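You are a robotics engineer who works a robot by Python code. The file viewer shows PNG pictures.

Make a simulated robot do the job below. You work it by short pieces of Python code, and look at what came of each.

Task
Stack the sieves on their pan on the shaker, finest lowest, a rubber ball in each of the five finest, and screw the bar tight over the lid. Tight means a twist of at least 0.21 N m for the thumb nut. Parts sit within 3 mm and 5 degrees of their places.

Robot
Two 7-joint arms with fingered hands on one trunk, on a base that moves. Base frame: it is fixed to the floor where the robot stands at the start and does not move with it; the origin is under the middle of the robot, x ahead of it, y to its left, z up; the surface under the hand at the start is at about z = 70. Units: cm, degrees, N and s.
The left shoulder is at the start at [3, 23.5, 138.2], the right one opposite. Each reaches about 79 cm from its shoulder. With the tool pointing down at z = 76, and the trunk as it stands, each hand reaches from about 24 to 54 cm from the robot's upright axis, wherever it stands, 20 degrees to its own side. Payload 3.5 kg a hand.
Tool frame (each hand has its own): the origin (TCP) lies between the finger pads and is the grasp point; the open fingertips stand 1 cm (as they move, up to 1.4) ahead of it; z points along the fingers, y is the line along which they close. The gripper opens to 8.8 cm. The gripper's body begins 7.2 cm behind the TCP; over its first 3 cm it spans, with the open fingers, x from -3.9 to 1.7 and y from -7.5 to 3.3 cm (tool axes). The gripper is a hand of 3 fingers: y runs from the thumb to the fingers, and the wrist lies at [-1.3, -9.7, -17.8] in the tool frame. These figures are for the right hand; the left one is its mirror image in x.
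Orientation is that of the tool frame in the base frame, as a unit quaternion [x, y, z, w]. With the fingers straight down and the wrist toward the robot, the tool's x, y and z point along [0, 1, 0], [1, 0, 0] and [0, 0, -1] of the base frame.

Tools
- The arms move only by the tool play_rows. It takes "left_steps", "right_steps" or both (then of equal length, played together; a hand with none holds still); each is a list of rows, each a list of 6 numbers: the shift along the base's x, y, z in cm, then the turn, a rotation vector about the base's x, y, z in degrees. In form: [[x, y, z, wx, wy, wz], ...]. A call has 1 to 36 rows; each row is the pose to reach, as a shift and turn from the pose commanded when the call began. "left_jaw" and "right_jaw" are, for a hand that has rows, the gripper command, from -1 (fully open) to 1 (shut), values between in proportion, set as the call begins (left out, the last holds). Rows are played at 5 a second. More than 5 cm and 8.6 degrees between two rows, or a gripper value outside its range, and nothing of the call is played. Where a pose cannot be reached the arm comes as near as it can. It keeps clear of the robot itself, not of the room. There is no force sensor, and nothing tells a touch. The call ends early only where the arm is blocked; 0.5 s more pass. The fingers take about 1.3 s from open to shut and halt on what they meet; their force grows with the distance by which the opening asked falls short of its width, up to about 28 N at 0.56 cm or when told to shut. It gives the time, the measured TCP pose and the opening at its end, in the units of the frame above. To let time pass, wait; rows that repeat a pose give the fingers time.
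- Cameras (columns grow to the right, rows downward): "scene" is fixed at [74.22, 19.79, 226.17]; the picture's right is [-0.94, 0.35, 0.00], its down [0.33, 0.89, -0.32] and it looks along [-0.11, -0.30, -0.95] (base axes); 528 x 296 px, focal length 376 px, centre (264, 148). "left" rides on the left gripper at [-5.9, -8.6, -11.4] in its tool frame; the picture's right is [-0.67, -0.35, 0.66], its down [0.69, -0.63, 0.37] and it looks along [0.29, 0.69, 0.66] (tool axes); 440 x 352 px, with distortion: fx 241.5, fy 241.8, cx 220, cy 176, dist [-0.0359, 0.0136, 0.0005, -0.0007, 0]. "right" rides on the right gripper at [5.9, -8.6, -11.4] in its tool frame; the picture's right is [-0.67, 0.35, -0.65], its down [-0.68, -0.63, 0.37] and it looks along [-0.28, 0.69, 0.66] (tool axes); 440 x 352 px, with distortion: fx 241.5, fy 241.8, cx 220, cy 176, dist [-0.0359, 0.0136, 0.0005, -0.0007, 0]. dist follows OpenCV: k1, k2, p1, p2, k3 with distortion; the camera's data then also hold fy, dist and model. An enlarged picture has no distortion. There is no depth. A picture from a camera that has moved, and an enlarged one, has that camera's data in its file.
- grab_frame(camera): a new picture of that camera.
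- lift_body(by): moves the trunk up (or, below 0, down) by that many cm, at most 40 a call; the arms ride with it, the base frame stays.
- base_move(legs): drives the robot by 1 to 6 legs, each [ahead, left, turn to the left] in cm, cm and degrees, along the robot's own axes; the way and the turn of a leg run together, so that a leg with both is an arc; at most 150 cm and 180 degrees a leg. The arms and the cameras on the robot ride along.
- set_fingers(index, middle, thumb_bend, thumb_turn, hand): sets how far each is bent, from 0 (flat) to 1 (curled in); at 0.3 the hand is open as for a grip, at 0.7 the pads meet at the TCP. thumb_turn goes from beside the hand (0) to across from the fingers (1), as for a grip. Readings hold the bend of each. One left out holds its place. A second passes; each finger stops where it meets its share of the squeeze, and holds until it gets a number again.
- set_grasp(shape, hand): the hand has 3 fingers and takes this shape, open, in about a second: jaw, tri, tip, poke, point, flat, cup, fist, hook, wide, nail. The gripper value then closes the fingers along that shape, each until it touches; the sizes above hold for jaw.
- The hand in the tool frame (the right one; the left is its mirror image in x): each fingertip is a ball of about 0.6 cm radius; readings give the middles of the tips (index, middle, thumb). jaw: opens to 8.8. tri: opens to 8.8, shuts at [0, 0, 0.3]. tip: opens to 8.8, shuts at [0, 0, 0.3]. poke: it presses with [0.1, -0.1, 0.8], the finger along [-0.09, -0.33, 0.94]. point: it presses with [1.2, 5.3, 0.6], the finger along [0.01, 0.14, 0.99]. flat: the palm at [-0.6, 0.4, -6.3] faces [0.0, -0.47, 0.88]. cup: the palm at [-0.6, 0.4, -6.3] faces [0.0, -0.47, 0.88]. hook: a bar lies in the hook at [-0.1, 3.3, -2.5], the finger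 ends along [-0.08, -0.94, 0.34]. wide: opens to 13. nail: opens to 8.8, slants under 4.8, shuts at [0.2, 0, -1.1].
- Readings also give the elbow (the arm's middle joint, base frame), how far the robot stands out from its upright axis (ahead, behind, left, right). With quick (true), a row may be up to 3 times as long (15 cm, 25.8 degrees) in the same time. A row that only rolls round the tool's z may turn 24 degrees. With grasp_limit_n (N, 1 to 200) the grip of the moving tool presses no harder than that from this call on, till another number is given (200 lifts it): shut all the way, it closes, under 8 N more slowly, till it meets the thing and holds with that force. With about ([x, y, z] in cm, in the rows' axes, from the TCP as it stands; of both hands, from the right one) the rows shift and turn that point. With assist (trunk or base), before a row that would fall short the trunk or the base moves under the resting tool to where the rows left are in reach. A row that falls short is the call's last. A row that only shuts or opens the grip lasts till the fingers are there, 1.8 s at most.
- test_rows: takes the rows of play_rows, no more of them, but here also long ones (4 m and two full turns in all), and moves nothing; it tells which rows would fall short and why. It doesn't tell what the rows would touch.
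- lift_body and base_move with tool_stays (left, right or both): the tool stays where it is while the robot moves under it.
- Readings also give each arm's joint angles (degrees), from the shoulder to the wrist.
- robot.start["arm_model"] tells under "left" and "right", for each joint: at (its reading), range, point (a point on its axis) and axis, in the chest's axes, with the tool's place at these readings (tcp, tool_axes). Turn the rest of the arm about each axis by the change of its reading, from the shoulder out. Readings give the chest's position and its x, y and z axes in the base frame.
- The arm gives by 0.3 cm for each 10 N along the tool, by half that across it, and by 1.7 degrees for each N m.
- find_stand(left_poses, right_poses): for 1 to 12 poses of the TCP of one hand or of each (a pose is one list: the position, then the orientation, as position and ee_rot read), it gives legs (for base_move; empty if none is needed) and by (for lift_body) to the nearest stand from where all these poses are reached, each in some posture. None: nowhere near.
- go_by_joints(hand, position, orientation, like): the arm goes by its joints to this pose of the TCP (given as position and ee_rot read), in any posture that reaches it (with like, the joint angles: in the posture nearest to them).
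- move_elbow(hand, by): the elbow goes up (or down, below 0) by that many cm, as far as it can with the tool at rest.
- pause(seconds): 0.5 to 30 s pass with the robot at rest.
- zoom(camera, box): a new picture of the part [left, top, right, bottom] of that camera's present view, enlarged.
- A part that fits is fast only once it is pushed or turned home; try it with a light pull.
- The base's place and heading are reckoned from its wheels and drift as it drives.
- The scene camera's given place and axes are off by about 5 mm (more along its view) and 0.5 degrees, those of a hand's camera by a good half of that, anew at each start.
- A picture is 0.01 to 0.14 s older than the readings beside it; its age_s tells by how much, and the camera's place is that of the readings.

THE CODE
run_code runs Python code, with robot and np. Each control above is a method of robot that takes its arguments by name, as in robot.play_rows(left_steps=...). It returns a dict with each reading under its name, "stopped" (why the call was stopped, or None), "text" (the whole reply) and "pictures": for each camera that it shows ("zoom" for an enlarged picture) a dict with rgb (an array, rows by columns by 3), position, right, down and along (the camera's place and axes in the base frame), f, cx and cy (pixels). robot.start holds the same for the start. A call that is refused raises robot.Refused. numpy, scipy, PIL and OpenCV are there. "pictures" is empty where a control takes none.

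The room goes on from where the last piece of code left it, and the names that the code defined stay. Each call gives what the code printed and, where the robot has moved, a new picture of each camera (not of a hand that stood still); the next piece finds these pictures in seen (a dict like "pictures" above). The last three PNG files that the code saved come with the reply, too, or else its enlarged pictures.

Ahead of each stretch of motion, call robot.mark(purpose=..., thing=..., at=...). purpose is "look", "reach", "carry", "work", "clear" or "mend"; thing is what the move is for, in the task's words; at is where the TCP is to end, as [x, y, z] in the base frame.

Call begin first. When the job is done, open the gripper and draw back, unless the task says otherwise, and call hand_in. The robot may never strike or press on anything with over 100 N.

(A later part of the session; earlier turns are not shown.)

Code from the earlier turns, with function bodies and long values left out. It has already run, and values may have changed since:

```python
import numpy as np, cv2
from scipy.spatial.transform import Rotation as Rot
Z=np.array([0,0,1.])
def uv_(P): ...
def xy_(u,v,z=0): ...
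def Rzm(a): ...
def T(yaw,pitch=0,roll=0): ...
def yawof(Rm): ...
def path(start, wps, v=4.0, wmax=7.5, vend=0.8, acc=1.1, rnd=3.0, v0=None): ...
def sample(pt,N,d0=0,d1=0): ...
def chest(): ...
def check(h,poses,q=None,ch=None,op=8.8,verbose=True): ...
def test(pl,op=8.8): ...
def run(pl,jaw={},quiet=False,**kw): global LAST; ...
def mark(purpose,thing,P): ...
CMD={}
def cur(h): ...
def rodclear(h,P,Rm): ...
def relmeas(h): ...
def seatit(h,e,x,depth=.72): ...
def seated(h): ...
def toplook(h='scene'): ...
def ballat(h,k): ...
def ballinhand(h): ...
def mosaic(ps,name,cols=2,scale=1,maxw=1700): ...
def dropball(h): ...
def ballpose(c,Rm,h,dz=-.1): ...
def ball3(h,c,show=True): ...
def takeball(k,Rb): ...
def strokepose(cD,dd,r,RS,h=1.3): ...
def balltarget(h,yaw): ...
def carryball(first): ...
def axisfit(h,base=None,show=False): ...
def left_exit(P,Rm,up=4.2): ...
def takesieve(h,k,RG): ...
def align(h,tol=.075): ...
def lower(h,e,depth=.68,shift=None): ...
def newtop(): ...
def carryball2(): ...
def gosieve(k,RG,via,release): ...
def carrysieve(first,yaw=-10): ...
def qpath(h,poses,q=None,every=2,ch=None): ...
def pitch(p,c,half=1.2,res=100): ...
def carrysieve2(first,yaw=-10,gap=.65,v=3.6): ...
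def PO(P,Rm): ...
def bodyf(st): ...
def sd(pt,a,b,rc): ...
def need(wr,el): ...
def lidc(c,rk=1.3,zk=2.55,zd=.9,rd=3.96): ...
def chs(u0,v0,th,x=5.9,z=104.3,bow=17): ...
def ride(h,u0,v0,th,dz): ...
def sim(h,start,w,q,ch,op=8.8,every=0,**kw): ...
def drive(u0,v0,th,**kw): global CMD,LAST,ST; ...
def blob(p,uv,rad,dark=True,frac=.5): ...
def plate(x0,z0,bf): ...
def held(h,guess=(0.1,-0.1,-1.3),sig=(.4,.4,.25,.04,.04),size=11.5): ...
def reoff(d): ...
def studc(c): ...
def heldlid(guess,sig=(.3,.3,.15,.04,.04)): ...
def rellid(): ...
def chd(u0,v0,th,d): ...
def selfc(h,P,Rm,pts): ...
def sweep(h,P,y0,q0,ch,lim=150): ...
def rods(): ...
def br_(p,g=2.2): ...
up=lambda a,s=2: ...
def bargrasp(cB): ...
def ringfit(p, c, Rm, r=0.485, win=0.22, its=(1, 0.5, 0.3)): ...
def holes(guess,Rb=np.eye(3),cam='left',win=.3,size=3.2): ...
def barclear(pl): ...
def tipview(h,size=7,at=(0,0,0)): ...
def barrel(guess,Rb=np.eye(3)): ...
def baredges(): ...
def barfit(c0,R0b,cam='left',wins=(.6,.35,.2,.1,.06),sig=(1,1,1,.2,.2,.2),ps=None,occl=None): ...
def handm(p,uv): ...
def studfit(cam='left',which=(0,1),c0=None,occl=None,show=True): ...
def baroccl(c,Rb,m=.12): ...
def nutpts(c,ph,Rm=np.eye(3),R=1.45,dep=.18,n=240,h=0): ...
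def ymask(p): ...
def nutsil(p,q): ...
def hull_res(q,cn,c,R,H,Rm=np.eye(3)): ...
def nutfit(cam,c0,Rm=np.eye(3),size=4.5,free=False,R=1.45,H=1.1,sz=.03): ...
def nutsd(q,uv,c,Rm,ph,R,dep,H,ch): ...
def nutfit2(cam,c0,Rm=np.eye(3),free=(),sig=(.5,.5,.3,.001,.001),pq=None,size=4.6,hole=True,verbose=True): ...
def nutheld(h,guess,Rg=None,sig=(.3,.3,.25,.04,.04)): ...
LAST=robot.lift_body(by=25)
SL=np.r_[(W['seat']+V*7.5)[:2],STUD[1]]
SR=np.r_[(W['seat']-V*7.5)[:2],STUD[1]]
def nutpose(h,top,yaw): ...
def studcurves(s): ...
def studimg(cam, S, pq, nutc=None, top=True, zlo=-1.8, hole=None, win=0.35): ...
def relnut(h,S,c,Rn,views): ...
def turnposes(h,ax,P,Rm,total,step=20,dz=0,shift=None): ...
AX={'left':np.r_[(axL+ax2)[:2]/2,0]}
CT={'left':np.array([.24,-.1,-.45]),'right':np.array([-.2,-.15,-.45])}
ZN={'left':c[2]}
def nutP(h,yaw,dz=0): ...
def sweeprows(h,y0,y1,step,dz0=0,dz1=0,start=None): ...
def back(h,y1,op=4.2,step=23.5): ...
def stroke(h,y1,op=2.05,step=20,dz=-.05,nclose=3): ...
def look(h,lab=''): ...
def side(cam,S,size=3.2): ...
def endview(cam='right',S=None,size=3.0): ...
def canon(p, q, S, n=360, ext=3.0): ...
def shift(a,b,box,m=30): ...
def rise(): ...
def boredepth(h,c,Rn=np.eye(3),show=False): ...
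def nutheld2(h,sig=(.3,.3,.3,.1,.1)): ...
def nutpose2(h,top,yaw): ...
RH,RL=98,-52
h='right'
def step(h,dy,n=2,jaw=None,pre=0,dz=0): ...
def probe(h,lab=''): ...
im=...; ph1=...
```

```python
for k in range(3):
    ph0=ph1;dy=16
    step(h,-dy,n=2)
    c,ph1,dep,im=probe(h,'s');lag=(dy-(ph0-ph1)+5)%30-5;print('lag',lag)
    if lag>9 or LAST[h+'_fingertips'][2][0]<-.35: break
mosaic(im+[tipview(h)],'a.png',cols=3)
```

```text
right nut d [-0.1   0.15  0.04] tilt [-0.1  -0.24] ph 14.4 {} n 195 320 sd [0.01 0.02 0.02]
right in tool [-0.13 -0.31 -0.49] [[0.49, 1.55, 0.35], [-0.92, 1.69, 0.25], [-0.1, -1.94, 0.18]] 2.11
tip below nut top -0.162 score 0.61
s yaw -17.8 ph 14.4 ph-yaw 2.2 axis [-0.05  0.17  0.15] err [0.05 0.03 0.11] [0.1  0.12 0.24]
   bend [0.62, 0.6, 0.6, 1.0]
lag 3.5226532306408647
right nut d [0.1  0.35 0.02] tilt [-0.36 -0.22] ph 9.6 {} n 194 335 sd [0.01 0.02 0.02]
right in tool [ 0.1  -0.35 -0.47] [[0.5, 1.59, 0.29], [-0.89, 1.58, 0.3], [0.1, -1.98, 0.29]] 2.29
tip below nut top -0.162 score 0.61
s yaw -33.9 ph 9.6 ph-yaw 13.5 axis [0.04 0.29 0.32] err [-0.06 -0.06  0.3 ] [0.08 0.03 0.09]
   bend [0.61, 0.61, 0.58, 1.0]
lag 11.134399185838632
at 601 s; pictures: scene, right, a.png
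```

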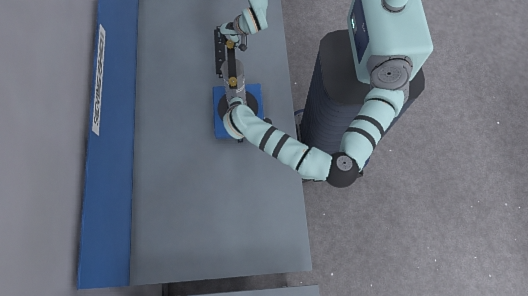

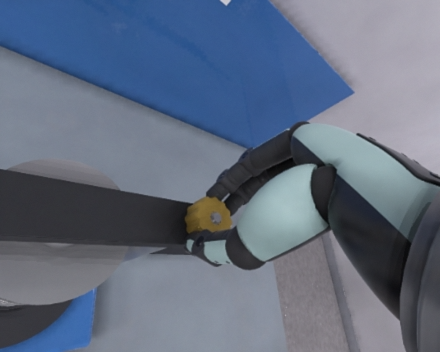

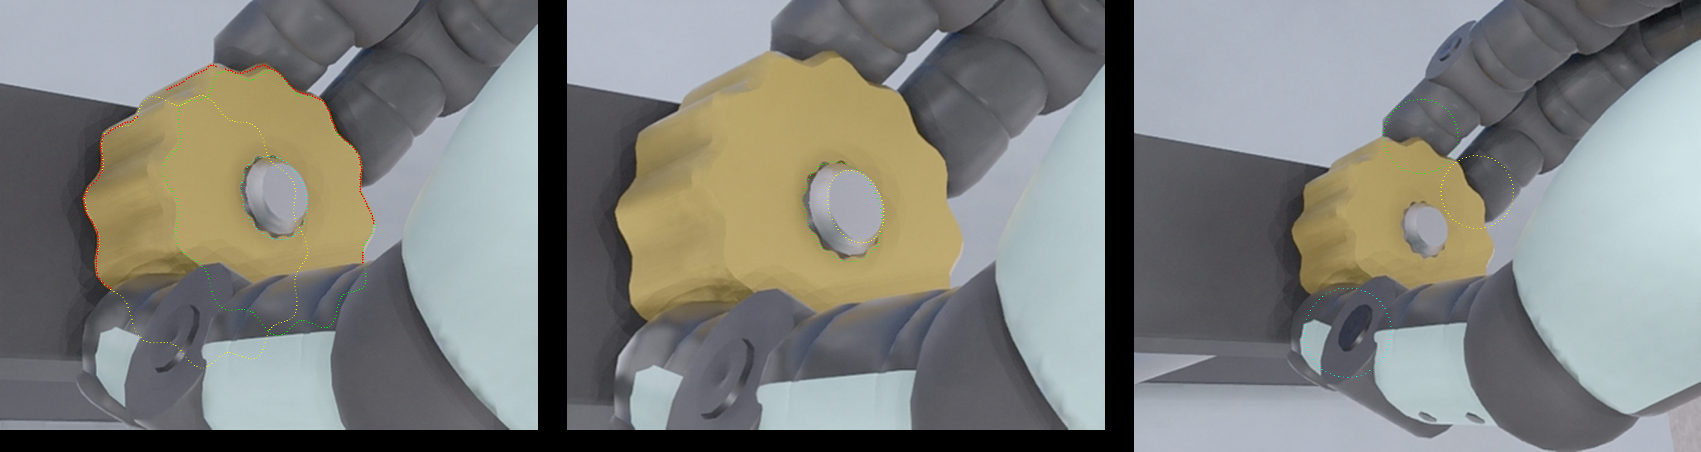

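```python
h='right';CT[h]=np.array([-.48,-.15,-.48]);mark('work','right thumb nut',nutP(h,0)[0])
back(h,75);c,ph1,dep,im=probe(h,'open')
JT=1-2*1.5/8.8
ph0=ph1;step(h,-10,n=2,jaw=JT,pre=5)
c,ph1,dep,im=probe(h,'s');print('turned',(ph0-ph1+5)%30-5)
mosaic(im+[tipview(h)],'a.png',cols=3)
```

```text
right nut d [-0.18 -0.02 -0.02] tilt [-0.04 -0.07] ph 10.0 {} n 223 324 sd [0.01 0.01 0.02]
right in tool [-0.33 -0.26 -0.46] [[0.54, 2.64, 0.36], [-0.92, 2.69, 0.4], [0.03, -2.68, 0.29]] 3.92
tip below nut top -0.162 score 0.59
open yaw 75.2 ph 10.0 ph-yaw 24.7 axis [-0.16 -0.01  0.21] err [0.02 0.02 0.23] [0.22 0.   0.23]
   bend [0.51, 0.51, 0.52, 1.0]
right nut d [-0.05 -0.03 -0.  ] tilt [ 0.09 -0.08] ph 8.7 {} n 153 372 sd [0.02 0.01 0.02]
right in tool [-0.46 -0.21 -0.48] [[0.54, 1.16, 0.32], [-0.9, 1.64, 0.3], [-0.16, -1.72, 0.18]] 1.88
tip below nut top -0.17 score 0.59
s yaw 65.3 ph 8.7 ph-yaw 3.4 axis [-0.14 -0.04  0.22] err [-0.1  -0.01  0.23] [0.12 0.07 0.29]
   bend [0.65, 0.6, 0.6, 1.0]
turned 1.2269042266477896
at 607 s; pictures: scene, right, a.png
```

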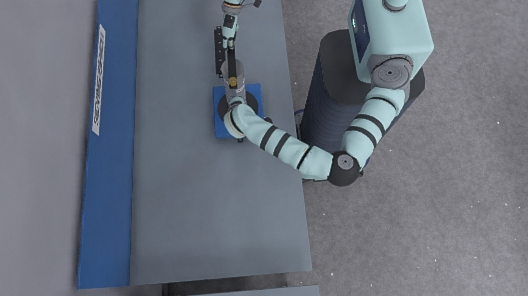

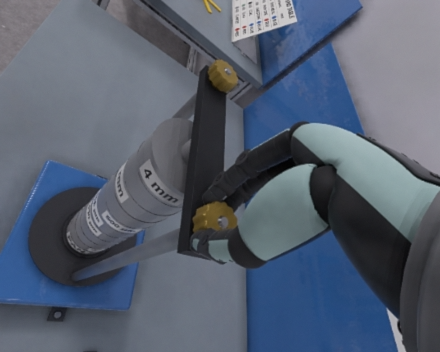

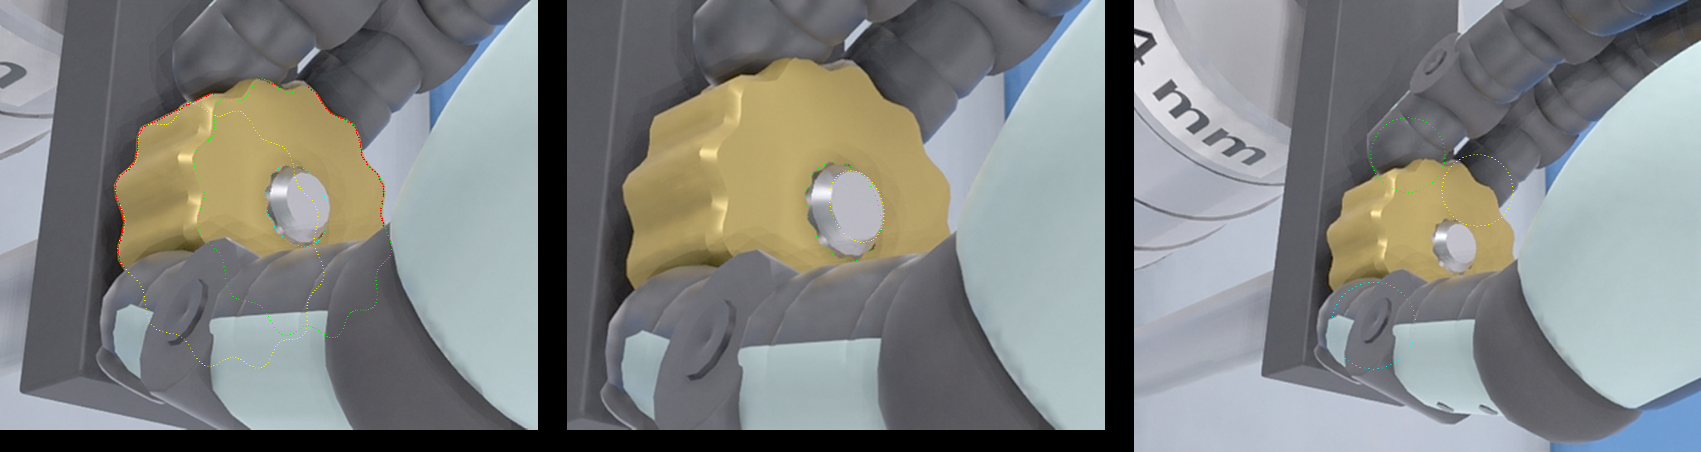

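```python
LOG=[]
for k in range(4):
    ph0=ph1;dy=10
    step(h,-dy,n=2)
    c,ph1,dep,im=probe(h,'s');tn=(ph0-ph1+5)%30-5;print('turned',tn);LOG.append(tipview(h))
    if LAST[h+'_fingertips'][2][0]<-.5: break
mosaic(LOG,'a.png',cols=2)
```

```text
right nut d [-0.02 -0.07  0.01] tilt [ 0.06 -0.06] ph 3.5 {} n 146 380 sd [0.02 0.01 0.02]
right in tool [-0.52 -0.21 -0.49] [[0.43, 1.05, 0.36], [-0.94, 1.82, 0.33], [-0.25, -1.64, 0.15]] 1.75
tip below nut top -0.166 score 0.58
s yaw 55.4 ph 3.5 ph-yaw 8.1 axis [-0.15  0.01  0.2 ] err [-0.13  0.08  0.19] [-0.05 -0.01  0.37]
   bend [0.65, 0.6, 0.6, 1.0]
turned 5.270834492169941
right nut d [-0.19 -0.46 -0.02] tilt [ 0.18 -0.13] ph 1.0 {} n 161 282 sd [0.03 0.01 0.04]
right in tool [-0.78 -0.54 -0.46] [[0.5, 0.67, 0.1], [-0.91, 1.45, 0.25], [0.81, -0.21, -0.17]] 1.59
tip below nut top 0.374 score 0.02
s yaw 45.3 ph 1.0 ph-yaw 15.8 axis [-0.05 -0.06  0.11] err [0.14 0.4  0.14] [ 0.2  -0.07  0.25]
   bend [0.71, 0.63, 0.62, 0.97]
turned 2.412443608416843
right nut d [-0.17 -0.4  -0.16] tilt [ 0.04 -0.02] ph 1.7 {} n 85 190 sd [0.03 0.02 0.05]
right in tool [-0.8  -0.45 -0.32] [[0.48, 0.98, 0.23], [-0.96, 1.58, 0.32], [0.69, -0.7, 0.09]] 1.42
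tip below nut top 0.258 score 0.03
s yaw 35.3 ph 1.7 ph-yaw 26.4 axis [-0.14  0.13  0.08] err [0.03 0.54 0.24] [ 0.19 -0.15  0.27]
   bend [0.67, 0.61, 0.64, 0.98]
turned -0.6608654439175661
right nut d [-0.24 -0.18 -0.11] tilt [ 0.06 -0.01] ph 1.9 {} n 98 204 sd [0.05 0.03 0.07]
right in tool [-0.62 -0.42 -0.37] [[0.54, 1.14, 0.45], [-0.92, 1.78, 0.44], [0.8, -0.82, 0.11]] 1.48
tip below nut top 0.07 score 0.03
s yaw 25.0 ph 1.9 ph-yaw 7.0 axis [-0.17  0.2   0.29] err [0.07 0.38 0.4 ] [ 0.42  0.06 -0.04]
   bend [0.65, 0.59, 0.62, 0.98]
turned -0.23786088537952566
at 610 s; pictures: scene, right, a.png
```

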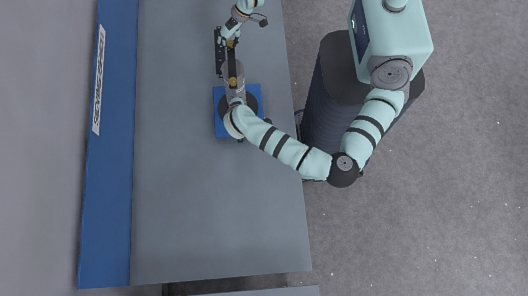

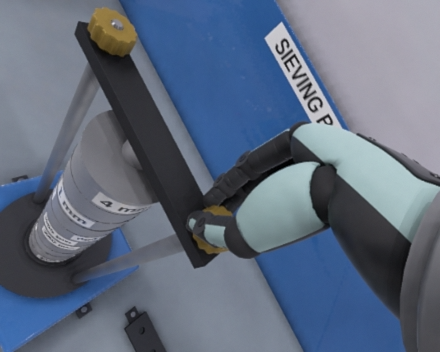

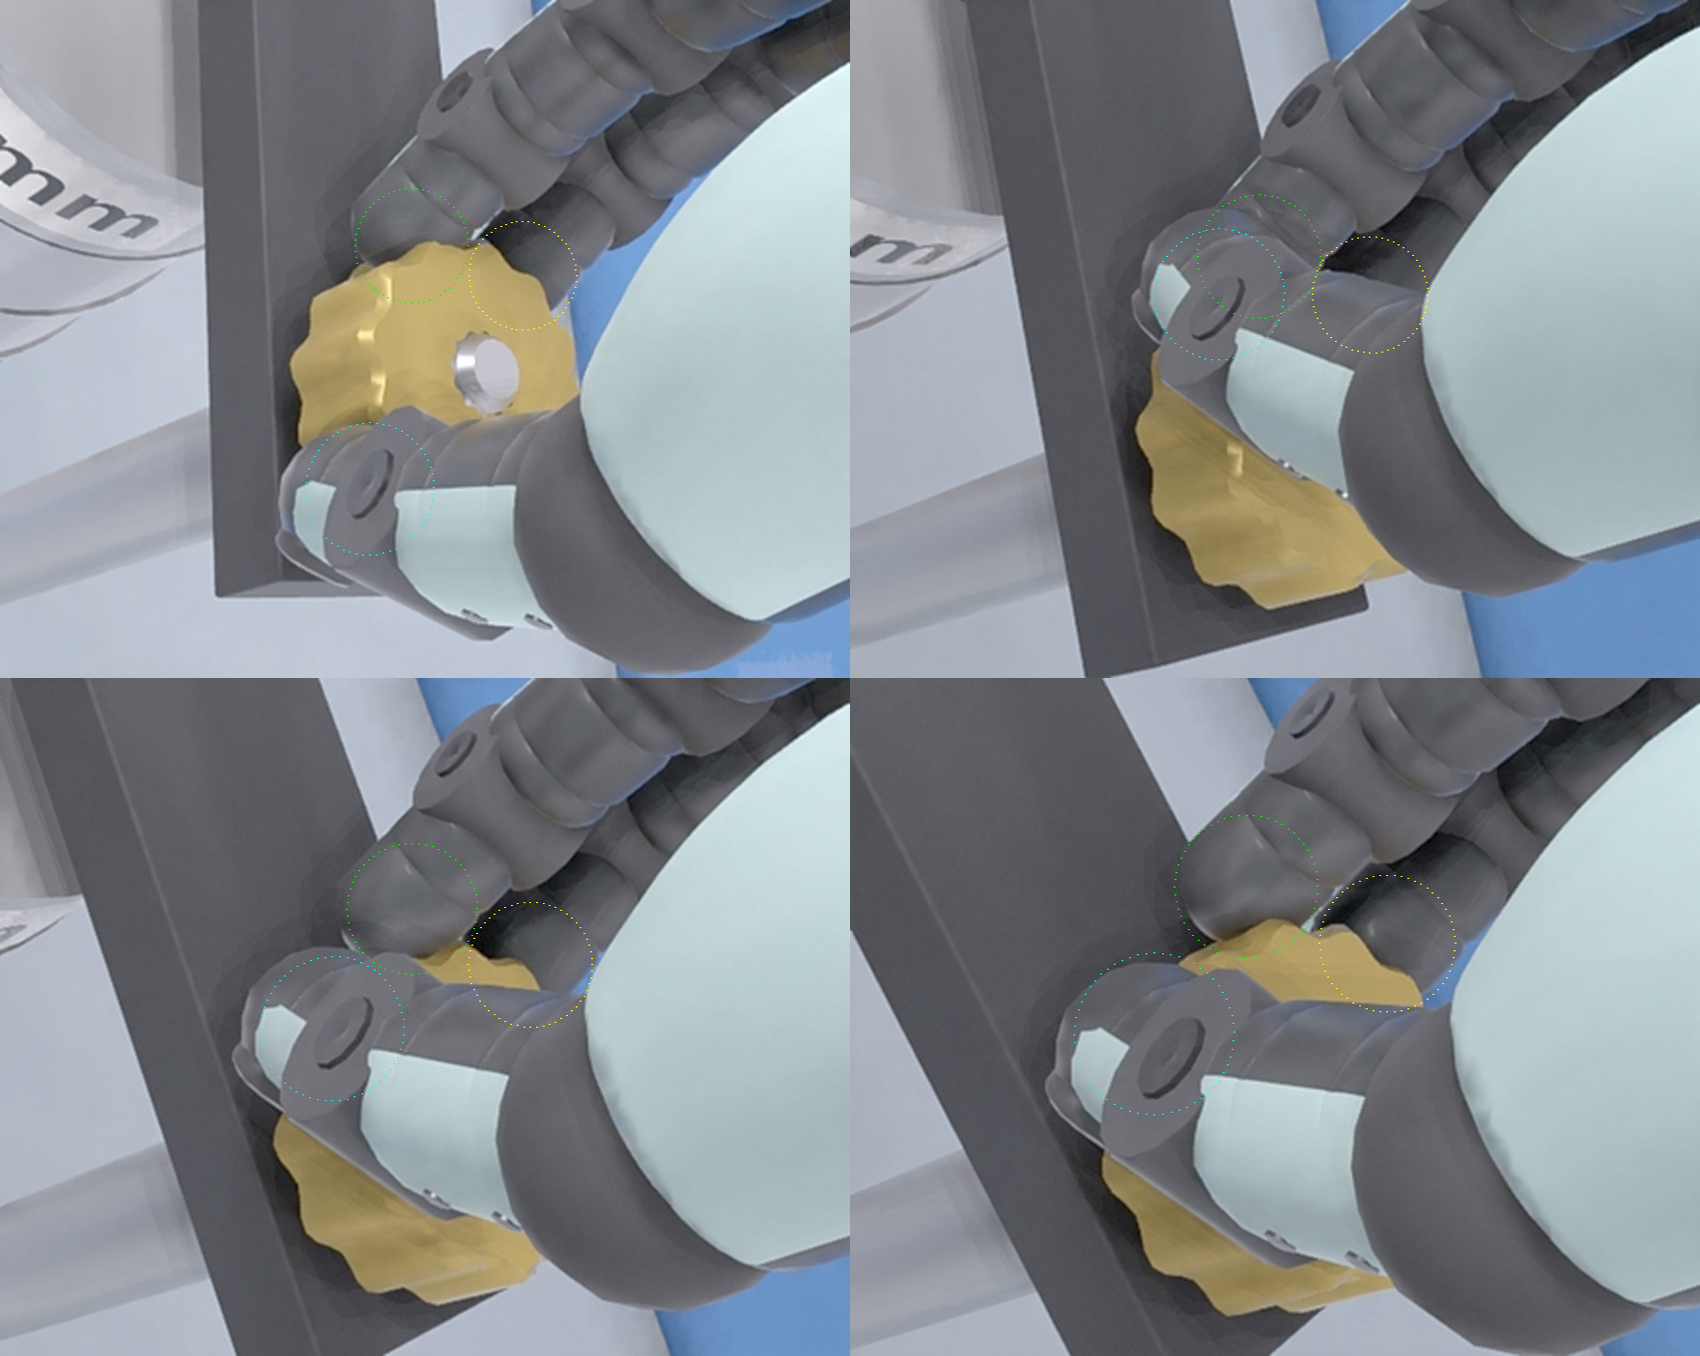

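```python
h='right';CT[h]=np.array([-.15,-.15,-.48]);mark('mend','right thumb nut',nutP(h,70)[0])
y0=yawof(CMD[h][1]);ps=[CMD[h]]*2+[nutP(h,y0)]+sweeprows(h,y0,70,23.5)
run(({h:ps},{h:CMD[h]}),jaw={h:1-2*4.2/8.8},quiet=True)
c,ph1,dep,im=probe(h,'open')
mosaic(im+[tipview(h)],'a.png',cols=3)
print(LAST['text'])
```

```text
right nut d [-0.15 -0.04 -0.05] tilt [ 0.11 -0.12] ph 1.7 {} n 251 352 sd [0.01 0.01 0.02]
right in tool [-0.05 -0.27 -0.43] [[0.53, 2.68, 0.26], [-0.98, 2.68, 0.3], [0.08, -2.72, 0.19]] 4.18
tip below nut top -0.162 score 0.59
open yaw 70.0 ph 1.7 ph-yaw 21.7 axis [-0.04 -0.05  0.14] err [ 0.11 -0.    0.19] [ 0.15  0.04 -0.01]
   bend [0.51, 0.51, 0.5, 1.0]
clock: 612.6
left_position: [63.61, -27.96, 116.4]
left_ee_rot: [0.999, -0.041, 0.002, 0.0]
left_width: 4.25
left_shape: jaw
left_bend: [0.51, 0.51, 0.5, 1.0]
left_fingertips: [[-0.5, 2.7, 0.31], [0.85, 2.67, 0.28], [-0.02, -2.86, 0.22]]
left_joint angles: [76.4, 74.8, -69.1, 96.0, 143.6, -72.8, -28.6]
left_elbow: [45.73, 2.73, 134.66]
right_position: [57.31, -56.39, 112.96]
right_ee_rot: [0.303, 0.953, 0.002, -0.004]
right_width: 4.18
right_shape: jaw
right_bend: [0.51, 0.51, 0.5, 1.0]
right_fingertips: [[0.53, 2.68, 0.26], [-0.98, 2.68, 0.3], [0.08, -2.72, 0.19]]
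right_joint angles: [84.5, 54.1, -78.1, 96.7, 118.4, -55.4, 0.1]
right_elbow: [30.03, -82.39, 133.99]
right joints allow a turn about the tool's z of: [160.0, -80.0]
trunk travel left (down, up): [-37.5, 8.0]
robot x, y, heading: [12.21, -37.46, -15.5]
stands out: [52.2, 26.0, 54.5, 46.0]
chest position: [10.13, -36.48, 129.82]
chest axes: [[0.9635, -0.2669, -0.0225], [0.2669, 0.9637, -0.0005], [0.0218, -0.0055, 0.9997]]
at 613 s; pictures: scene, right, a.png
```

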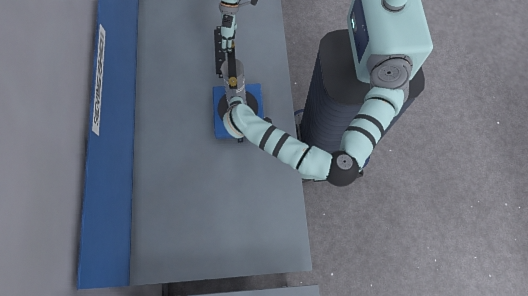

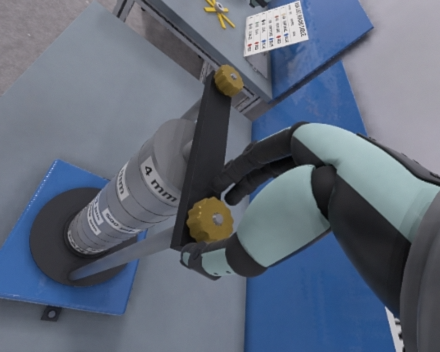

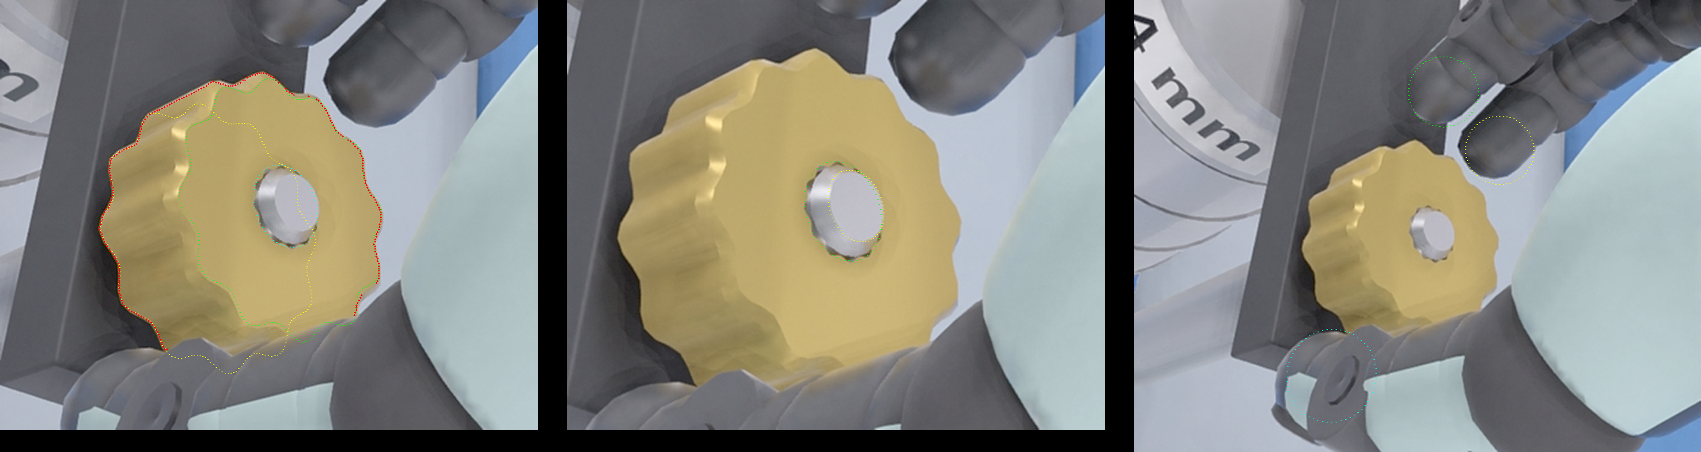

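```python
h='right';mark('work','right thumb nut',nutP(h,30)[0]);LOG=[]
for k in range(4):
    ph0=ph1;dy=10
    step(h,-dy,n=2 if k==0 else 1,**(dict(jaw=JT,pre=4) if k==0 else {}))
    c,ph1,dep,im=probe(h,'s');tn=(ph0-ph1+5)%30-5;print('turned',tn);LOG.append(tipview(h))
    if abs(LAST[h+'_fingertips'][2][0])>.5: break
mosaic(LOG,'a.png',cols=2)
```

```text
right nut d [ 0.01 -0.07  0.03] tilt [ 0.11 -0.02] ph 0.8 {} n 187 314 sd [0.02 0.01 0.02]
right in tool [-0.21 -0.2  -0.51] [[0.58, 1.36, 0.26], [-0.79, 1.67, 0.27], [-0.19, -1.7, 0.17]] 1.93
tip below nut top -0.166 score 0.59
s yaw 60.4 ph 0.8 ph-yaw 0.3 axis [-0.08 -0.06  0.09] err [-0.09  0.01  0.05] [0.2  0.1  0.44]
   bend [0.64, 0.6, 0.6, 1.0]
turned 0.958907295616827
right nut d [ 0.06 -0.18 -0.01] tilt [ 0.23 -0.19] ph 0.5 {} n 202 327 sd [0.02 0.   0.02]
right in tool [-0.33 -0.21 -0.47] [[0.63, 1.27, 0.2], [-0.88, 1.69, 0.23], [-0.54, -1.68, 0.13]] 1.86
tip below nut top -0.17 score 0.58
s yaw 50.4 ph 0.5 ph-yaw 10.1 axis [-0.07 -0.06  0.16] err [-0.13  0.12  0.18] [0.27 0.28 0.39]
   bend [0.65, 0.6, 0.6, 1.0]
turned 0.2582462112178403
at 616 s; pictures: scene, right, a.png
```

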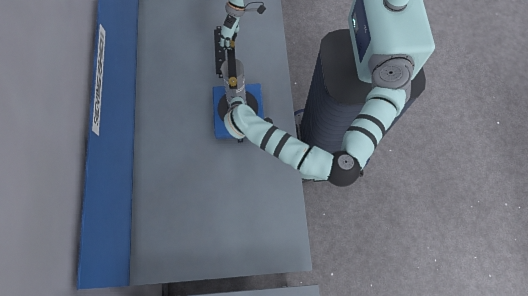

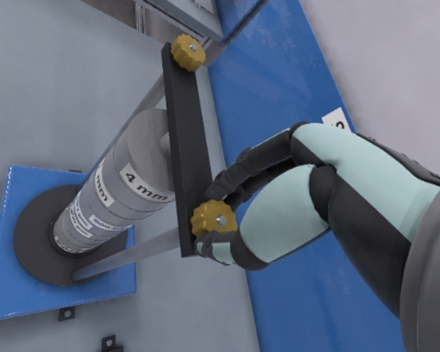

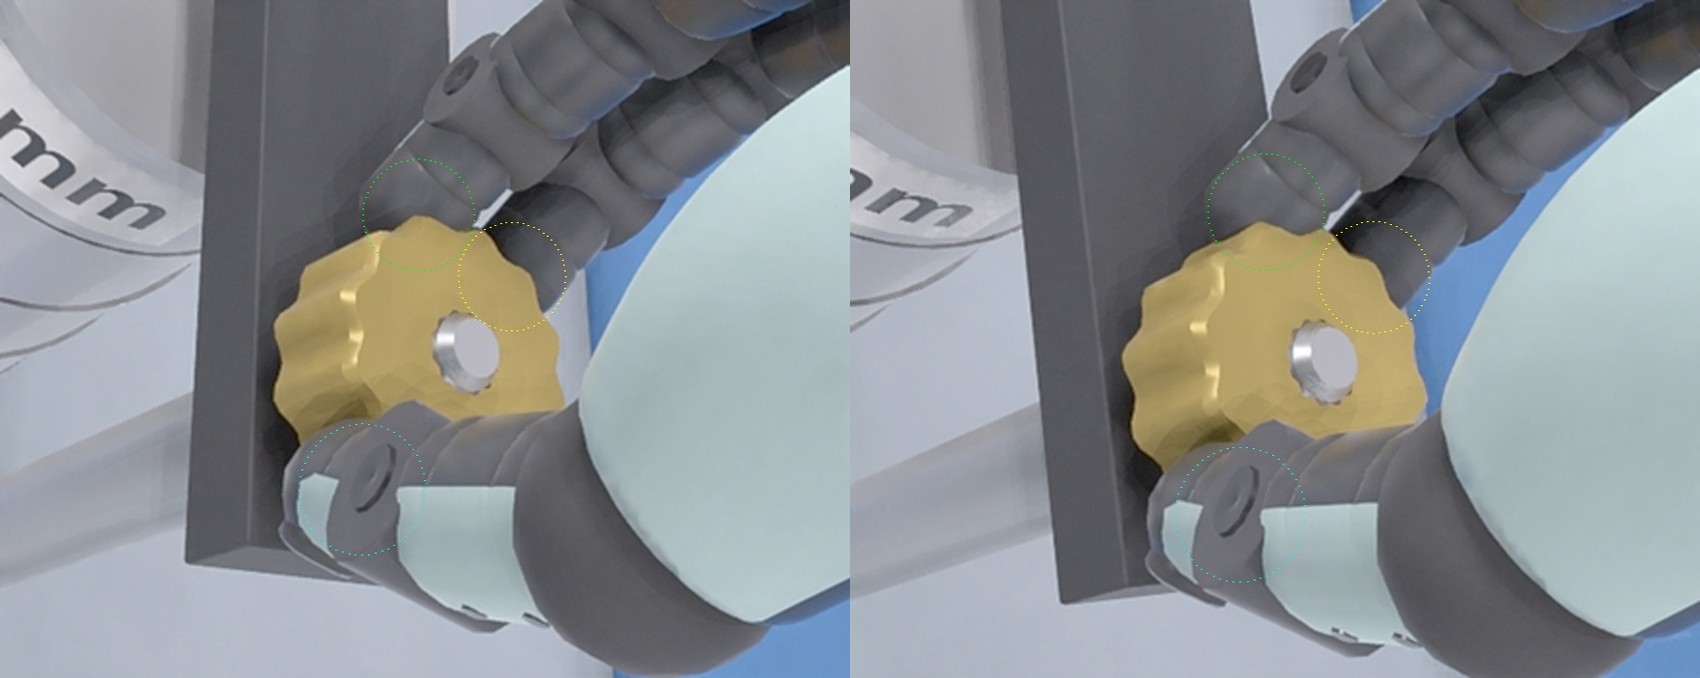

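```python
def pivot(h,dy,at=(-.35,-1.5,0),n=1):
    P,Rm=CMD[h];ax=P+Rm@np.array(at);ps=[]
    for i in range(n):
        Rz=Rzm(np.radians(dy*(i+1)/n));ps.append((ax+Rz@(P-ax),Rz@Rm))
    run(({h:ps},{h:CMD[h]}),quiet=True)
def load(h):
    P,Rm=cur(h);e=(P-CMD[h][0])@Rm;print('   give in tool',e,'rot z',np.degrees(Rot.from_matrix(Rm@CMD[h][1].T).as_rotvec())[2].round(2));return e
h='right';load(h);LOG=[]
for k in range(2):
    ph0=ph1;pivot(h,-7)
    c,ph1,dep,im=probe(h,'s');tn=(ph0-ph1+5)%30-5;print('turned',tn);load(h);LOG.append(tipview(h))
    if abs(LAST[h+'_fingertips'][2][0])>.85: break
mosaic(LOG,'a.png',cols=2)
```

```text
give in tool [ 0.18 -0.04 -0.17] rot z 0.39
right nut d [-0.   -0.13 -0.03] tilt [ 0.19 -0.28] ph 24.1 {} n 209 335 sd [0.02 0.   0.02]
right in tool [-0.26 -0.21 -0.45] [[0.66, 1.35, 0.32], [-0.81, 1.72, 0.32], [-0.31, -1.79, 0.15]] 1.91
tip below nut top -0.17 score 0.60
s yaw 43.8 ph 24.1 ph-yaw 10.3 axis [-0.13  0.1   0.16] err [-0.24  0.36  0.19] [0.31 0.14 0.77]
   bend [0.64, 0.6, 0.6, 1.0]
turned 6.390553436448172
   give in tool [ 0.43 -0.04 -0.19] rot z 0.77
right nut d [-0.02 -0.12 -0.02] tilt [ 0.14 -0.34] ph 18.6 {} n 220 353 sd [0.02 0.   0.02]
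right in tool [-0.25 -0.22 -0.46] [[0.62, 1.35, 0.22], [-0.91, 1.7, 0.33], [-0.21, -1.89, 0.23]] 1.95
tip below nut top -0.17 score 0.59
s yaw 37.0 ph 18.6 ph-yaw 11.5 axis [-0.04  0.12  0.06] err [-0.21  0.51  0.08] [-0.04  0.02  1.04]
   bend [0.65, 0.6, 0.6, 1.0]
turned 5.54878846782055
   give in tool [ 0.55 -0.01 -0.08] rot z 1.04
at 617 s; pictures: scene, right, a.png
```

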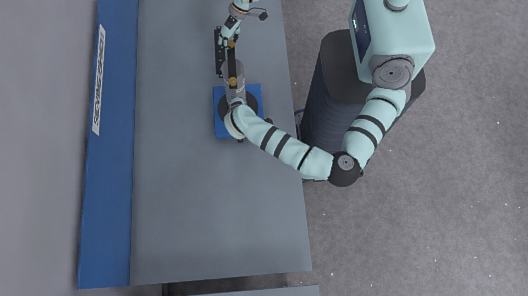

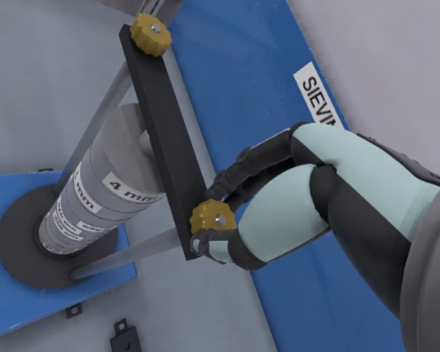

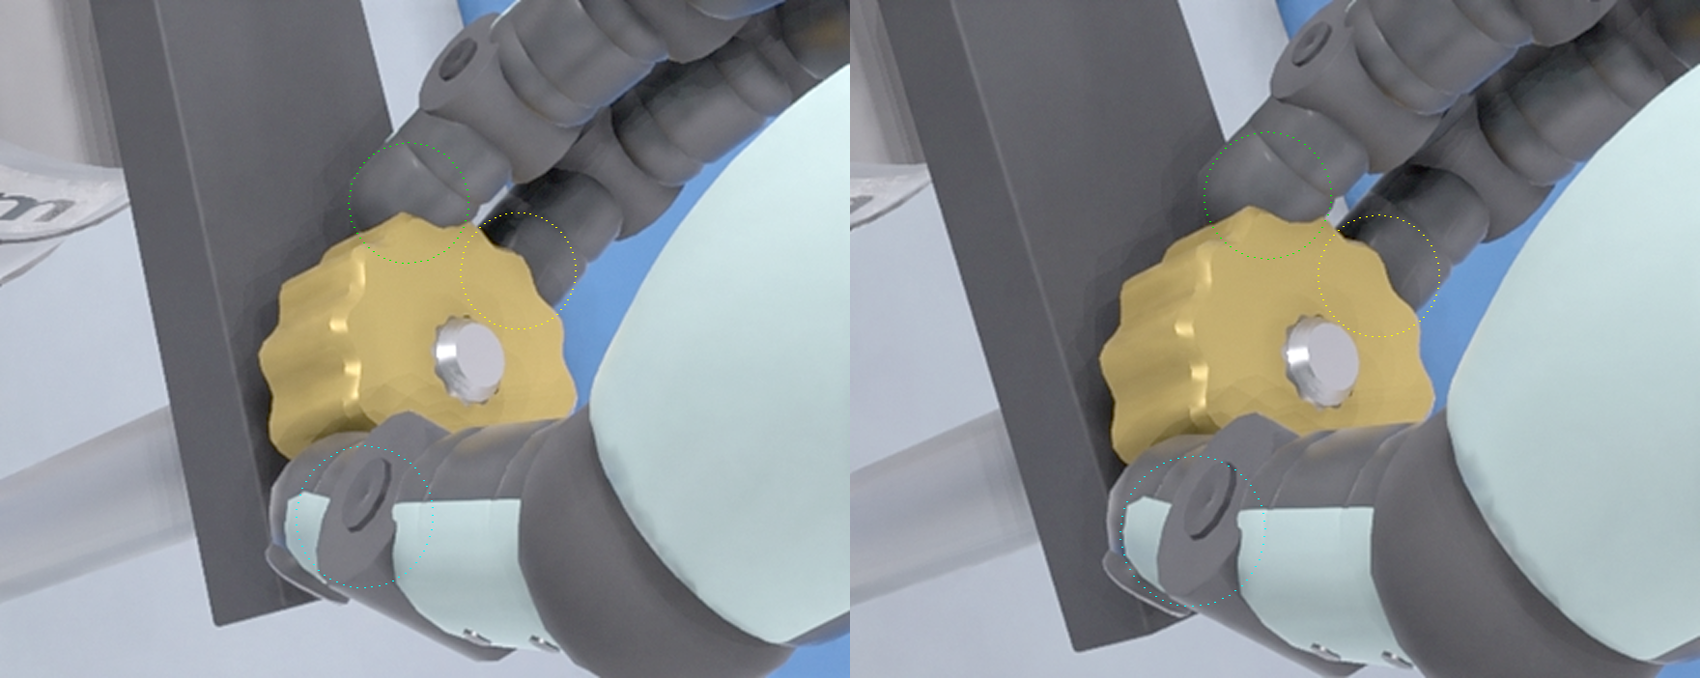

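```python
h='right';y0=yawof(CMD[h][1]);AXR=AX[h].copy();ZNR=ZN[h]
Pn,Rn_=nutP(h,y0);Pc_,Rc_=CMD[h]
rel_rows=[((Pn+Pc_)/2,Rc_),(Pn,Rn_),(Pn,Rn_)]
AX[h]=AXR+np.r_[(SL-SR)[:2],0];tg=nutP(h,70);AXL=AX[h].copy();AX[h]=AXR
LF=(np.r_[xy_(58,-2)[:2],119.],T(-55))
ptsR=path((Pn,Rn_),[(Pn+Z*3.4,Rn_),(tg[0]+Z*3.4,tg[1]),tg],v=3.6,rnd=1.5,vend=.5,acc=1.0)
NR=int(np.ceil(ptsR['t'][-1]))+1;rowsR=rel_rows+sample(ptsR,NR,0,0)
ptsL=path(CMD['left'],[LF],v=3);rowsL=sample(ptsL,9,0,0);rowsL=rowsL+[rowsL[-1]]*(len(rowsR)-len(rowsL))
pl=({'right':rowsR,'left':rowsL},{'right':CMD['right'],'left':CMD['left']})
test(pl,op=4.2)
print(np.array([np.r_[uv_(p[0]),p[0][2],yawof(p[1])] for p in rowsR]))
qe,_=check('right',rowsR,op=4.2);print(sweep('right',tg[0],70,qe,chest()))
```

```text
right ik err 0.02 {'rod': (0.8, 'thumb', 'R'), 'low': (44.5, 'palm'), 'stack': (7.5, 'palm')} q [ 91.  30. -80.  81. 111. -54.  12.] elbow [ 55. -59. 134.]
left ik err 0.03 {'rod': (10.7, 'fing', 'L'), 'low': (48.1, 'palm'), 'stack': (19.3, 'palm')} q [ 72. 107. -69. 124. 137. -56. -14.] elbow [ 28.  20. 140.]
rows 14 arms apart 16.3 ('fing', 'fing')
['every row is in reach']
[[ 70.62 -39.68 112.94  36.  ]
 [ 70.49 -39.57 112.94  36.  ]
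 [ 70.49 -39.57 112.94  36.  ]
 [ 70.49 -39.57 114.13  36.  ]
 [ 70.49 -39.35 115.8   36.49]
 [ 70.47 -37.44 116.33  40.84]
 [ 70.45 -34.66 116.33  47.15]
 [ 70.43 -31.87 116.33  53.47]
 [ 70.4  -29.1  116.33  59.75]
 [ 70.38 -26.66 116.33  65.29]
 [ 70.37 -24.98 116.01  69.12]
 [ 70.37 -24.59 114.77  70.  ]
 [ 70.37 -24.59 113.6   70.  ]
 [ 70.37 -24.59 112.93  70.  ]]
right ik err 0.02 {'rod': (0.8, 'thumb', 'R'), 'low': (44.5, 'palm'), 'stack': (7.5, 'palm')} q [ 91.  30. -80.  81. 111. -54.  12.] elbow [ 55. -59. 134.]
[(110, 'self', [86, 18, -67, 55, 141, -87, -37]), (-66, 'ik', [117, -6, -115, 45, 148, -113, 166])]
at 617 s; pictures: scene
```

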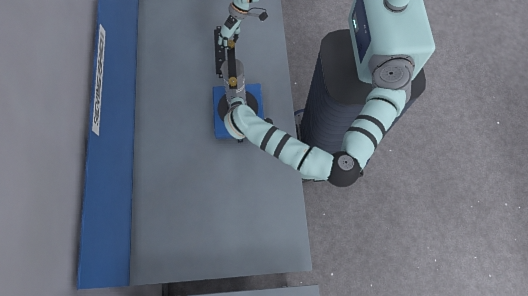

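```python
i=11;ex=(tg[0]+Z*2.5,tg[1]);rowsR2=rowsR[:i]+[ex]+rowsR[i:];rowsL2=rowsL+[rowsL[-1]]
mark('reach','left thumb nut',tg[0])
run(({'right':rowsR2,'left':rowsL2},{'right':CMD['right'],'left':CMD['left']}),jaw={'right':1-2*4.2/8.8})
h='right';AX[h]=AXL
c,ph1,dep,im=probe(h,'open')
mosaic(im+[tipview(h)],'a.png',cols=3)
```

```text
right uvz [ 70.34 -24.51 113.23] yaw 69.9 w 4.2 err [-0.    0.09  0.29] rot err [-0.22  0.22 -0.05] elbow [ 55. -60. 134.] q [ 91.  30. -80.  82. 111. -55.  13.]
left uvz [ 57.93  -2.12 119.18] yaw -54.9 w 4.25 err [-0.09 -0.09  0.18] rot err [-0.16 -0.21  0.1 ] elbow [ 28.  19. 141.] q [ 70. 109. -67. 125. 138. -55. -15.]
right nut d [-0.04 -0.04 -0.1 ] tilt [ 0.05 -0.24] ph -7.5 {} n 248 334 sd [0.01 0.01 0.02]
right in tool [-0.14 -0.2  -0.38] [[0.44, 2.64, 0.24], [-0.92, 2.7, 0.28], [-0.07, -2.78, 0.25]] 4.2
tip below nut top -0.166 score 0.60
open yaw 69.9 ph 22.5 ph-yaw 12.6 axis [-0.04  0.05  0.2 ] err [-0.    0.09  0.29] [-0.22  0.22 -0.05]
   bend [0.51, 0.51, 0.5, 1.0]
at 621 s; pictures: scene, right, left, a.png
```

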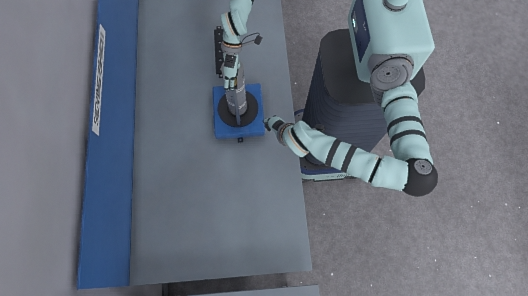

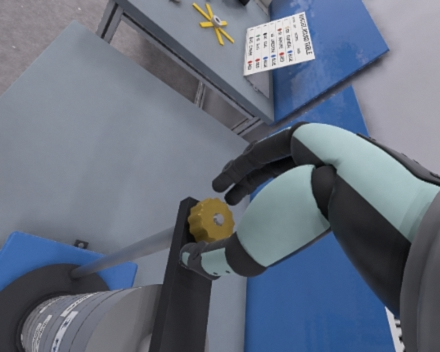

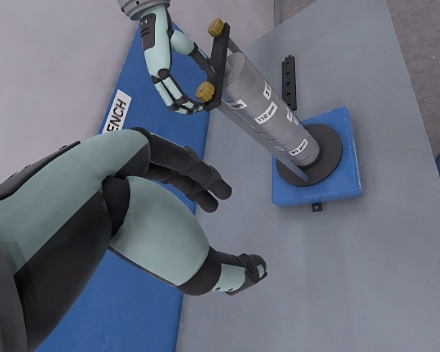

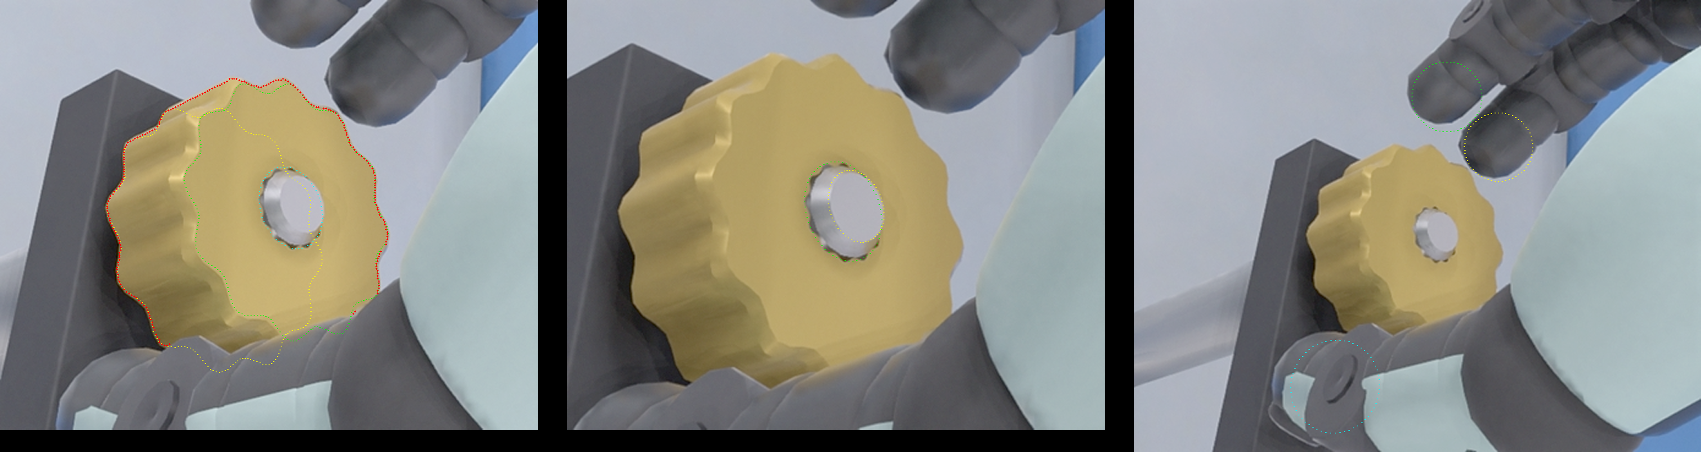

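```python
h='right';mark('work','left thumb nut',nutP(h,35)[0]);LOG=[];e0=load(h);ZN[h]-=.06;tot=0
ph0=ph1;step(h,-15,n=2,jaw=JT,pre=4)
c,ph1,dep,im=probe(h,'s');tn=(ph0-ph1+5)%30-5;tot+=tn;print('turned',tn);load(h);LOG.append(tipview(h))
for k in range(2):
    if abs(LAST[h+'_fingertips'][2][0])>.7: break
    ph0=ph1;pivot(h,-7,at=(-.3,-1.5,0))
    c,ph1,dep,im=probe(h,'s');tn=(ph0-ph1+5)%30-5;tot+=tn;print('turned',tn);e=load(h);LOG.append(tipview(h))
print(tot)
mosaic(LOG,'a.png',cols=2)
```

```text
give in tool [ 0.05  0.07 -0.29] rot z -0.05
right nut d [ 0.04 -0.07  0.01] tilt [ 0.13 -0.08] ph 17.1 {} n 191 321 sd [0.02 0.01 0.02]
right in tool [-0.23 -0.16 -0.49] [[0.6, 1.45, 0.32], [-0.94, 1.86, 0.38], [-0.21, -1.69, 0.21]] 1.9
tip below nut top -0.166 score 0.59
s yaw 55.2 ph 17.1 ph-yaw 21.9 axis [-0.03  0.02  0.28] err [-0.08  0.09  0.27] [0.02 0.04 0.22]
   bend [0.63, 0.59, 0.6, 1.0]
turned 5.4172787586366695
   give in tool [ 0.12 -0.   -0.27] rot z 0.22
right nut d [ 0.02 -0.05  0.01] tilt [ 0.12 -0.1 ] ph 11.5 {} n 197 333 sd [0.02 0.   0.02]
right in tool [-0.2  -0.16 -0.49] [[0.6, 1.45, 0.32], [-0.94, 1.86, 0.38], [-0.21, -1.69, 0.21]] 1.9
tip below nut top -0.166 score 0.59
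s yaw 48.4 ph 11.5 ph-yaw 23.1 axis [-0.14  0.09  0.3 ] err [-0.27  0.26  0.3 ] [0.12 0.26 0.4 ]
   bend [0.63, 0.59, 0.6, 1.0]
turned 5.617475948968703
   give in tool [ 0.37 -0.09 -0.3 ] rot z 0.4
right nut d [-0.04  0.01  0.02] tilt [ 0.15 -0.11] ph 4.8 {} n 203 350 sd [0.02 0.   0.02]
right in tool [-0.13 -0.18 -0.5 ] [[0.6, 1.45, 0.32], [-0.94, 1.86, 0.38], [-0.13, -1.64, 0.2]] 1.98
tip below nut top -0.166 score 0.60
s yaw 41.6 ph 4.8 ph-yaw 23.2 axis [-0.04 -0.01  0.2 ] err [-0.21  0.24  0.18] [0.35 0.2  0.62]
   bend [0.63, 0.59, 0.6, 1.0]
turned 6.690463955168468
   give in tool [ 0.31 -0.08 -0.18] rot z 0.62
17.72521866277384
at 624 s; pictures: scene, right, a.png
```

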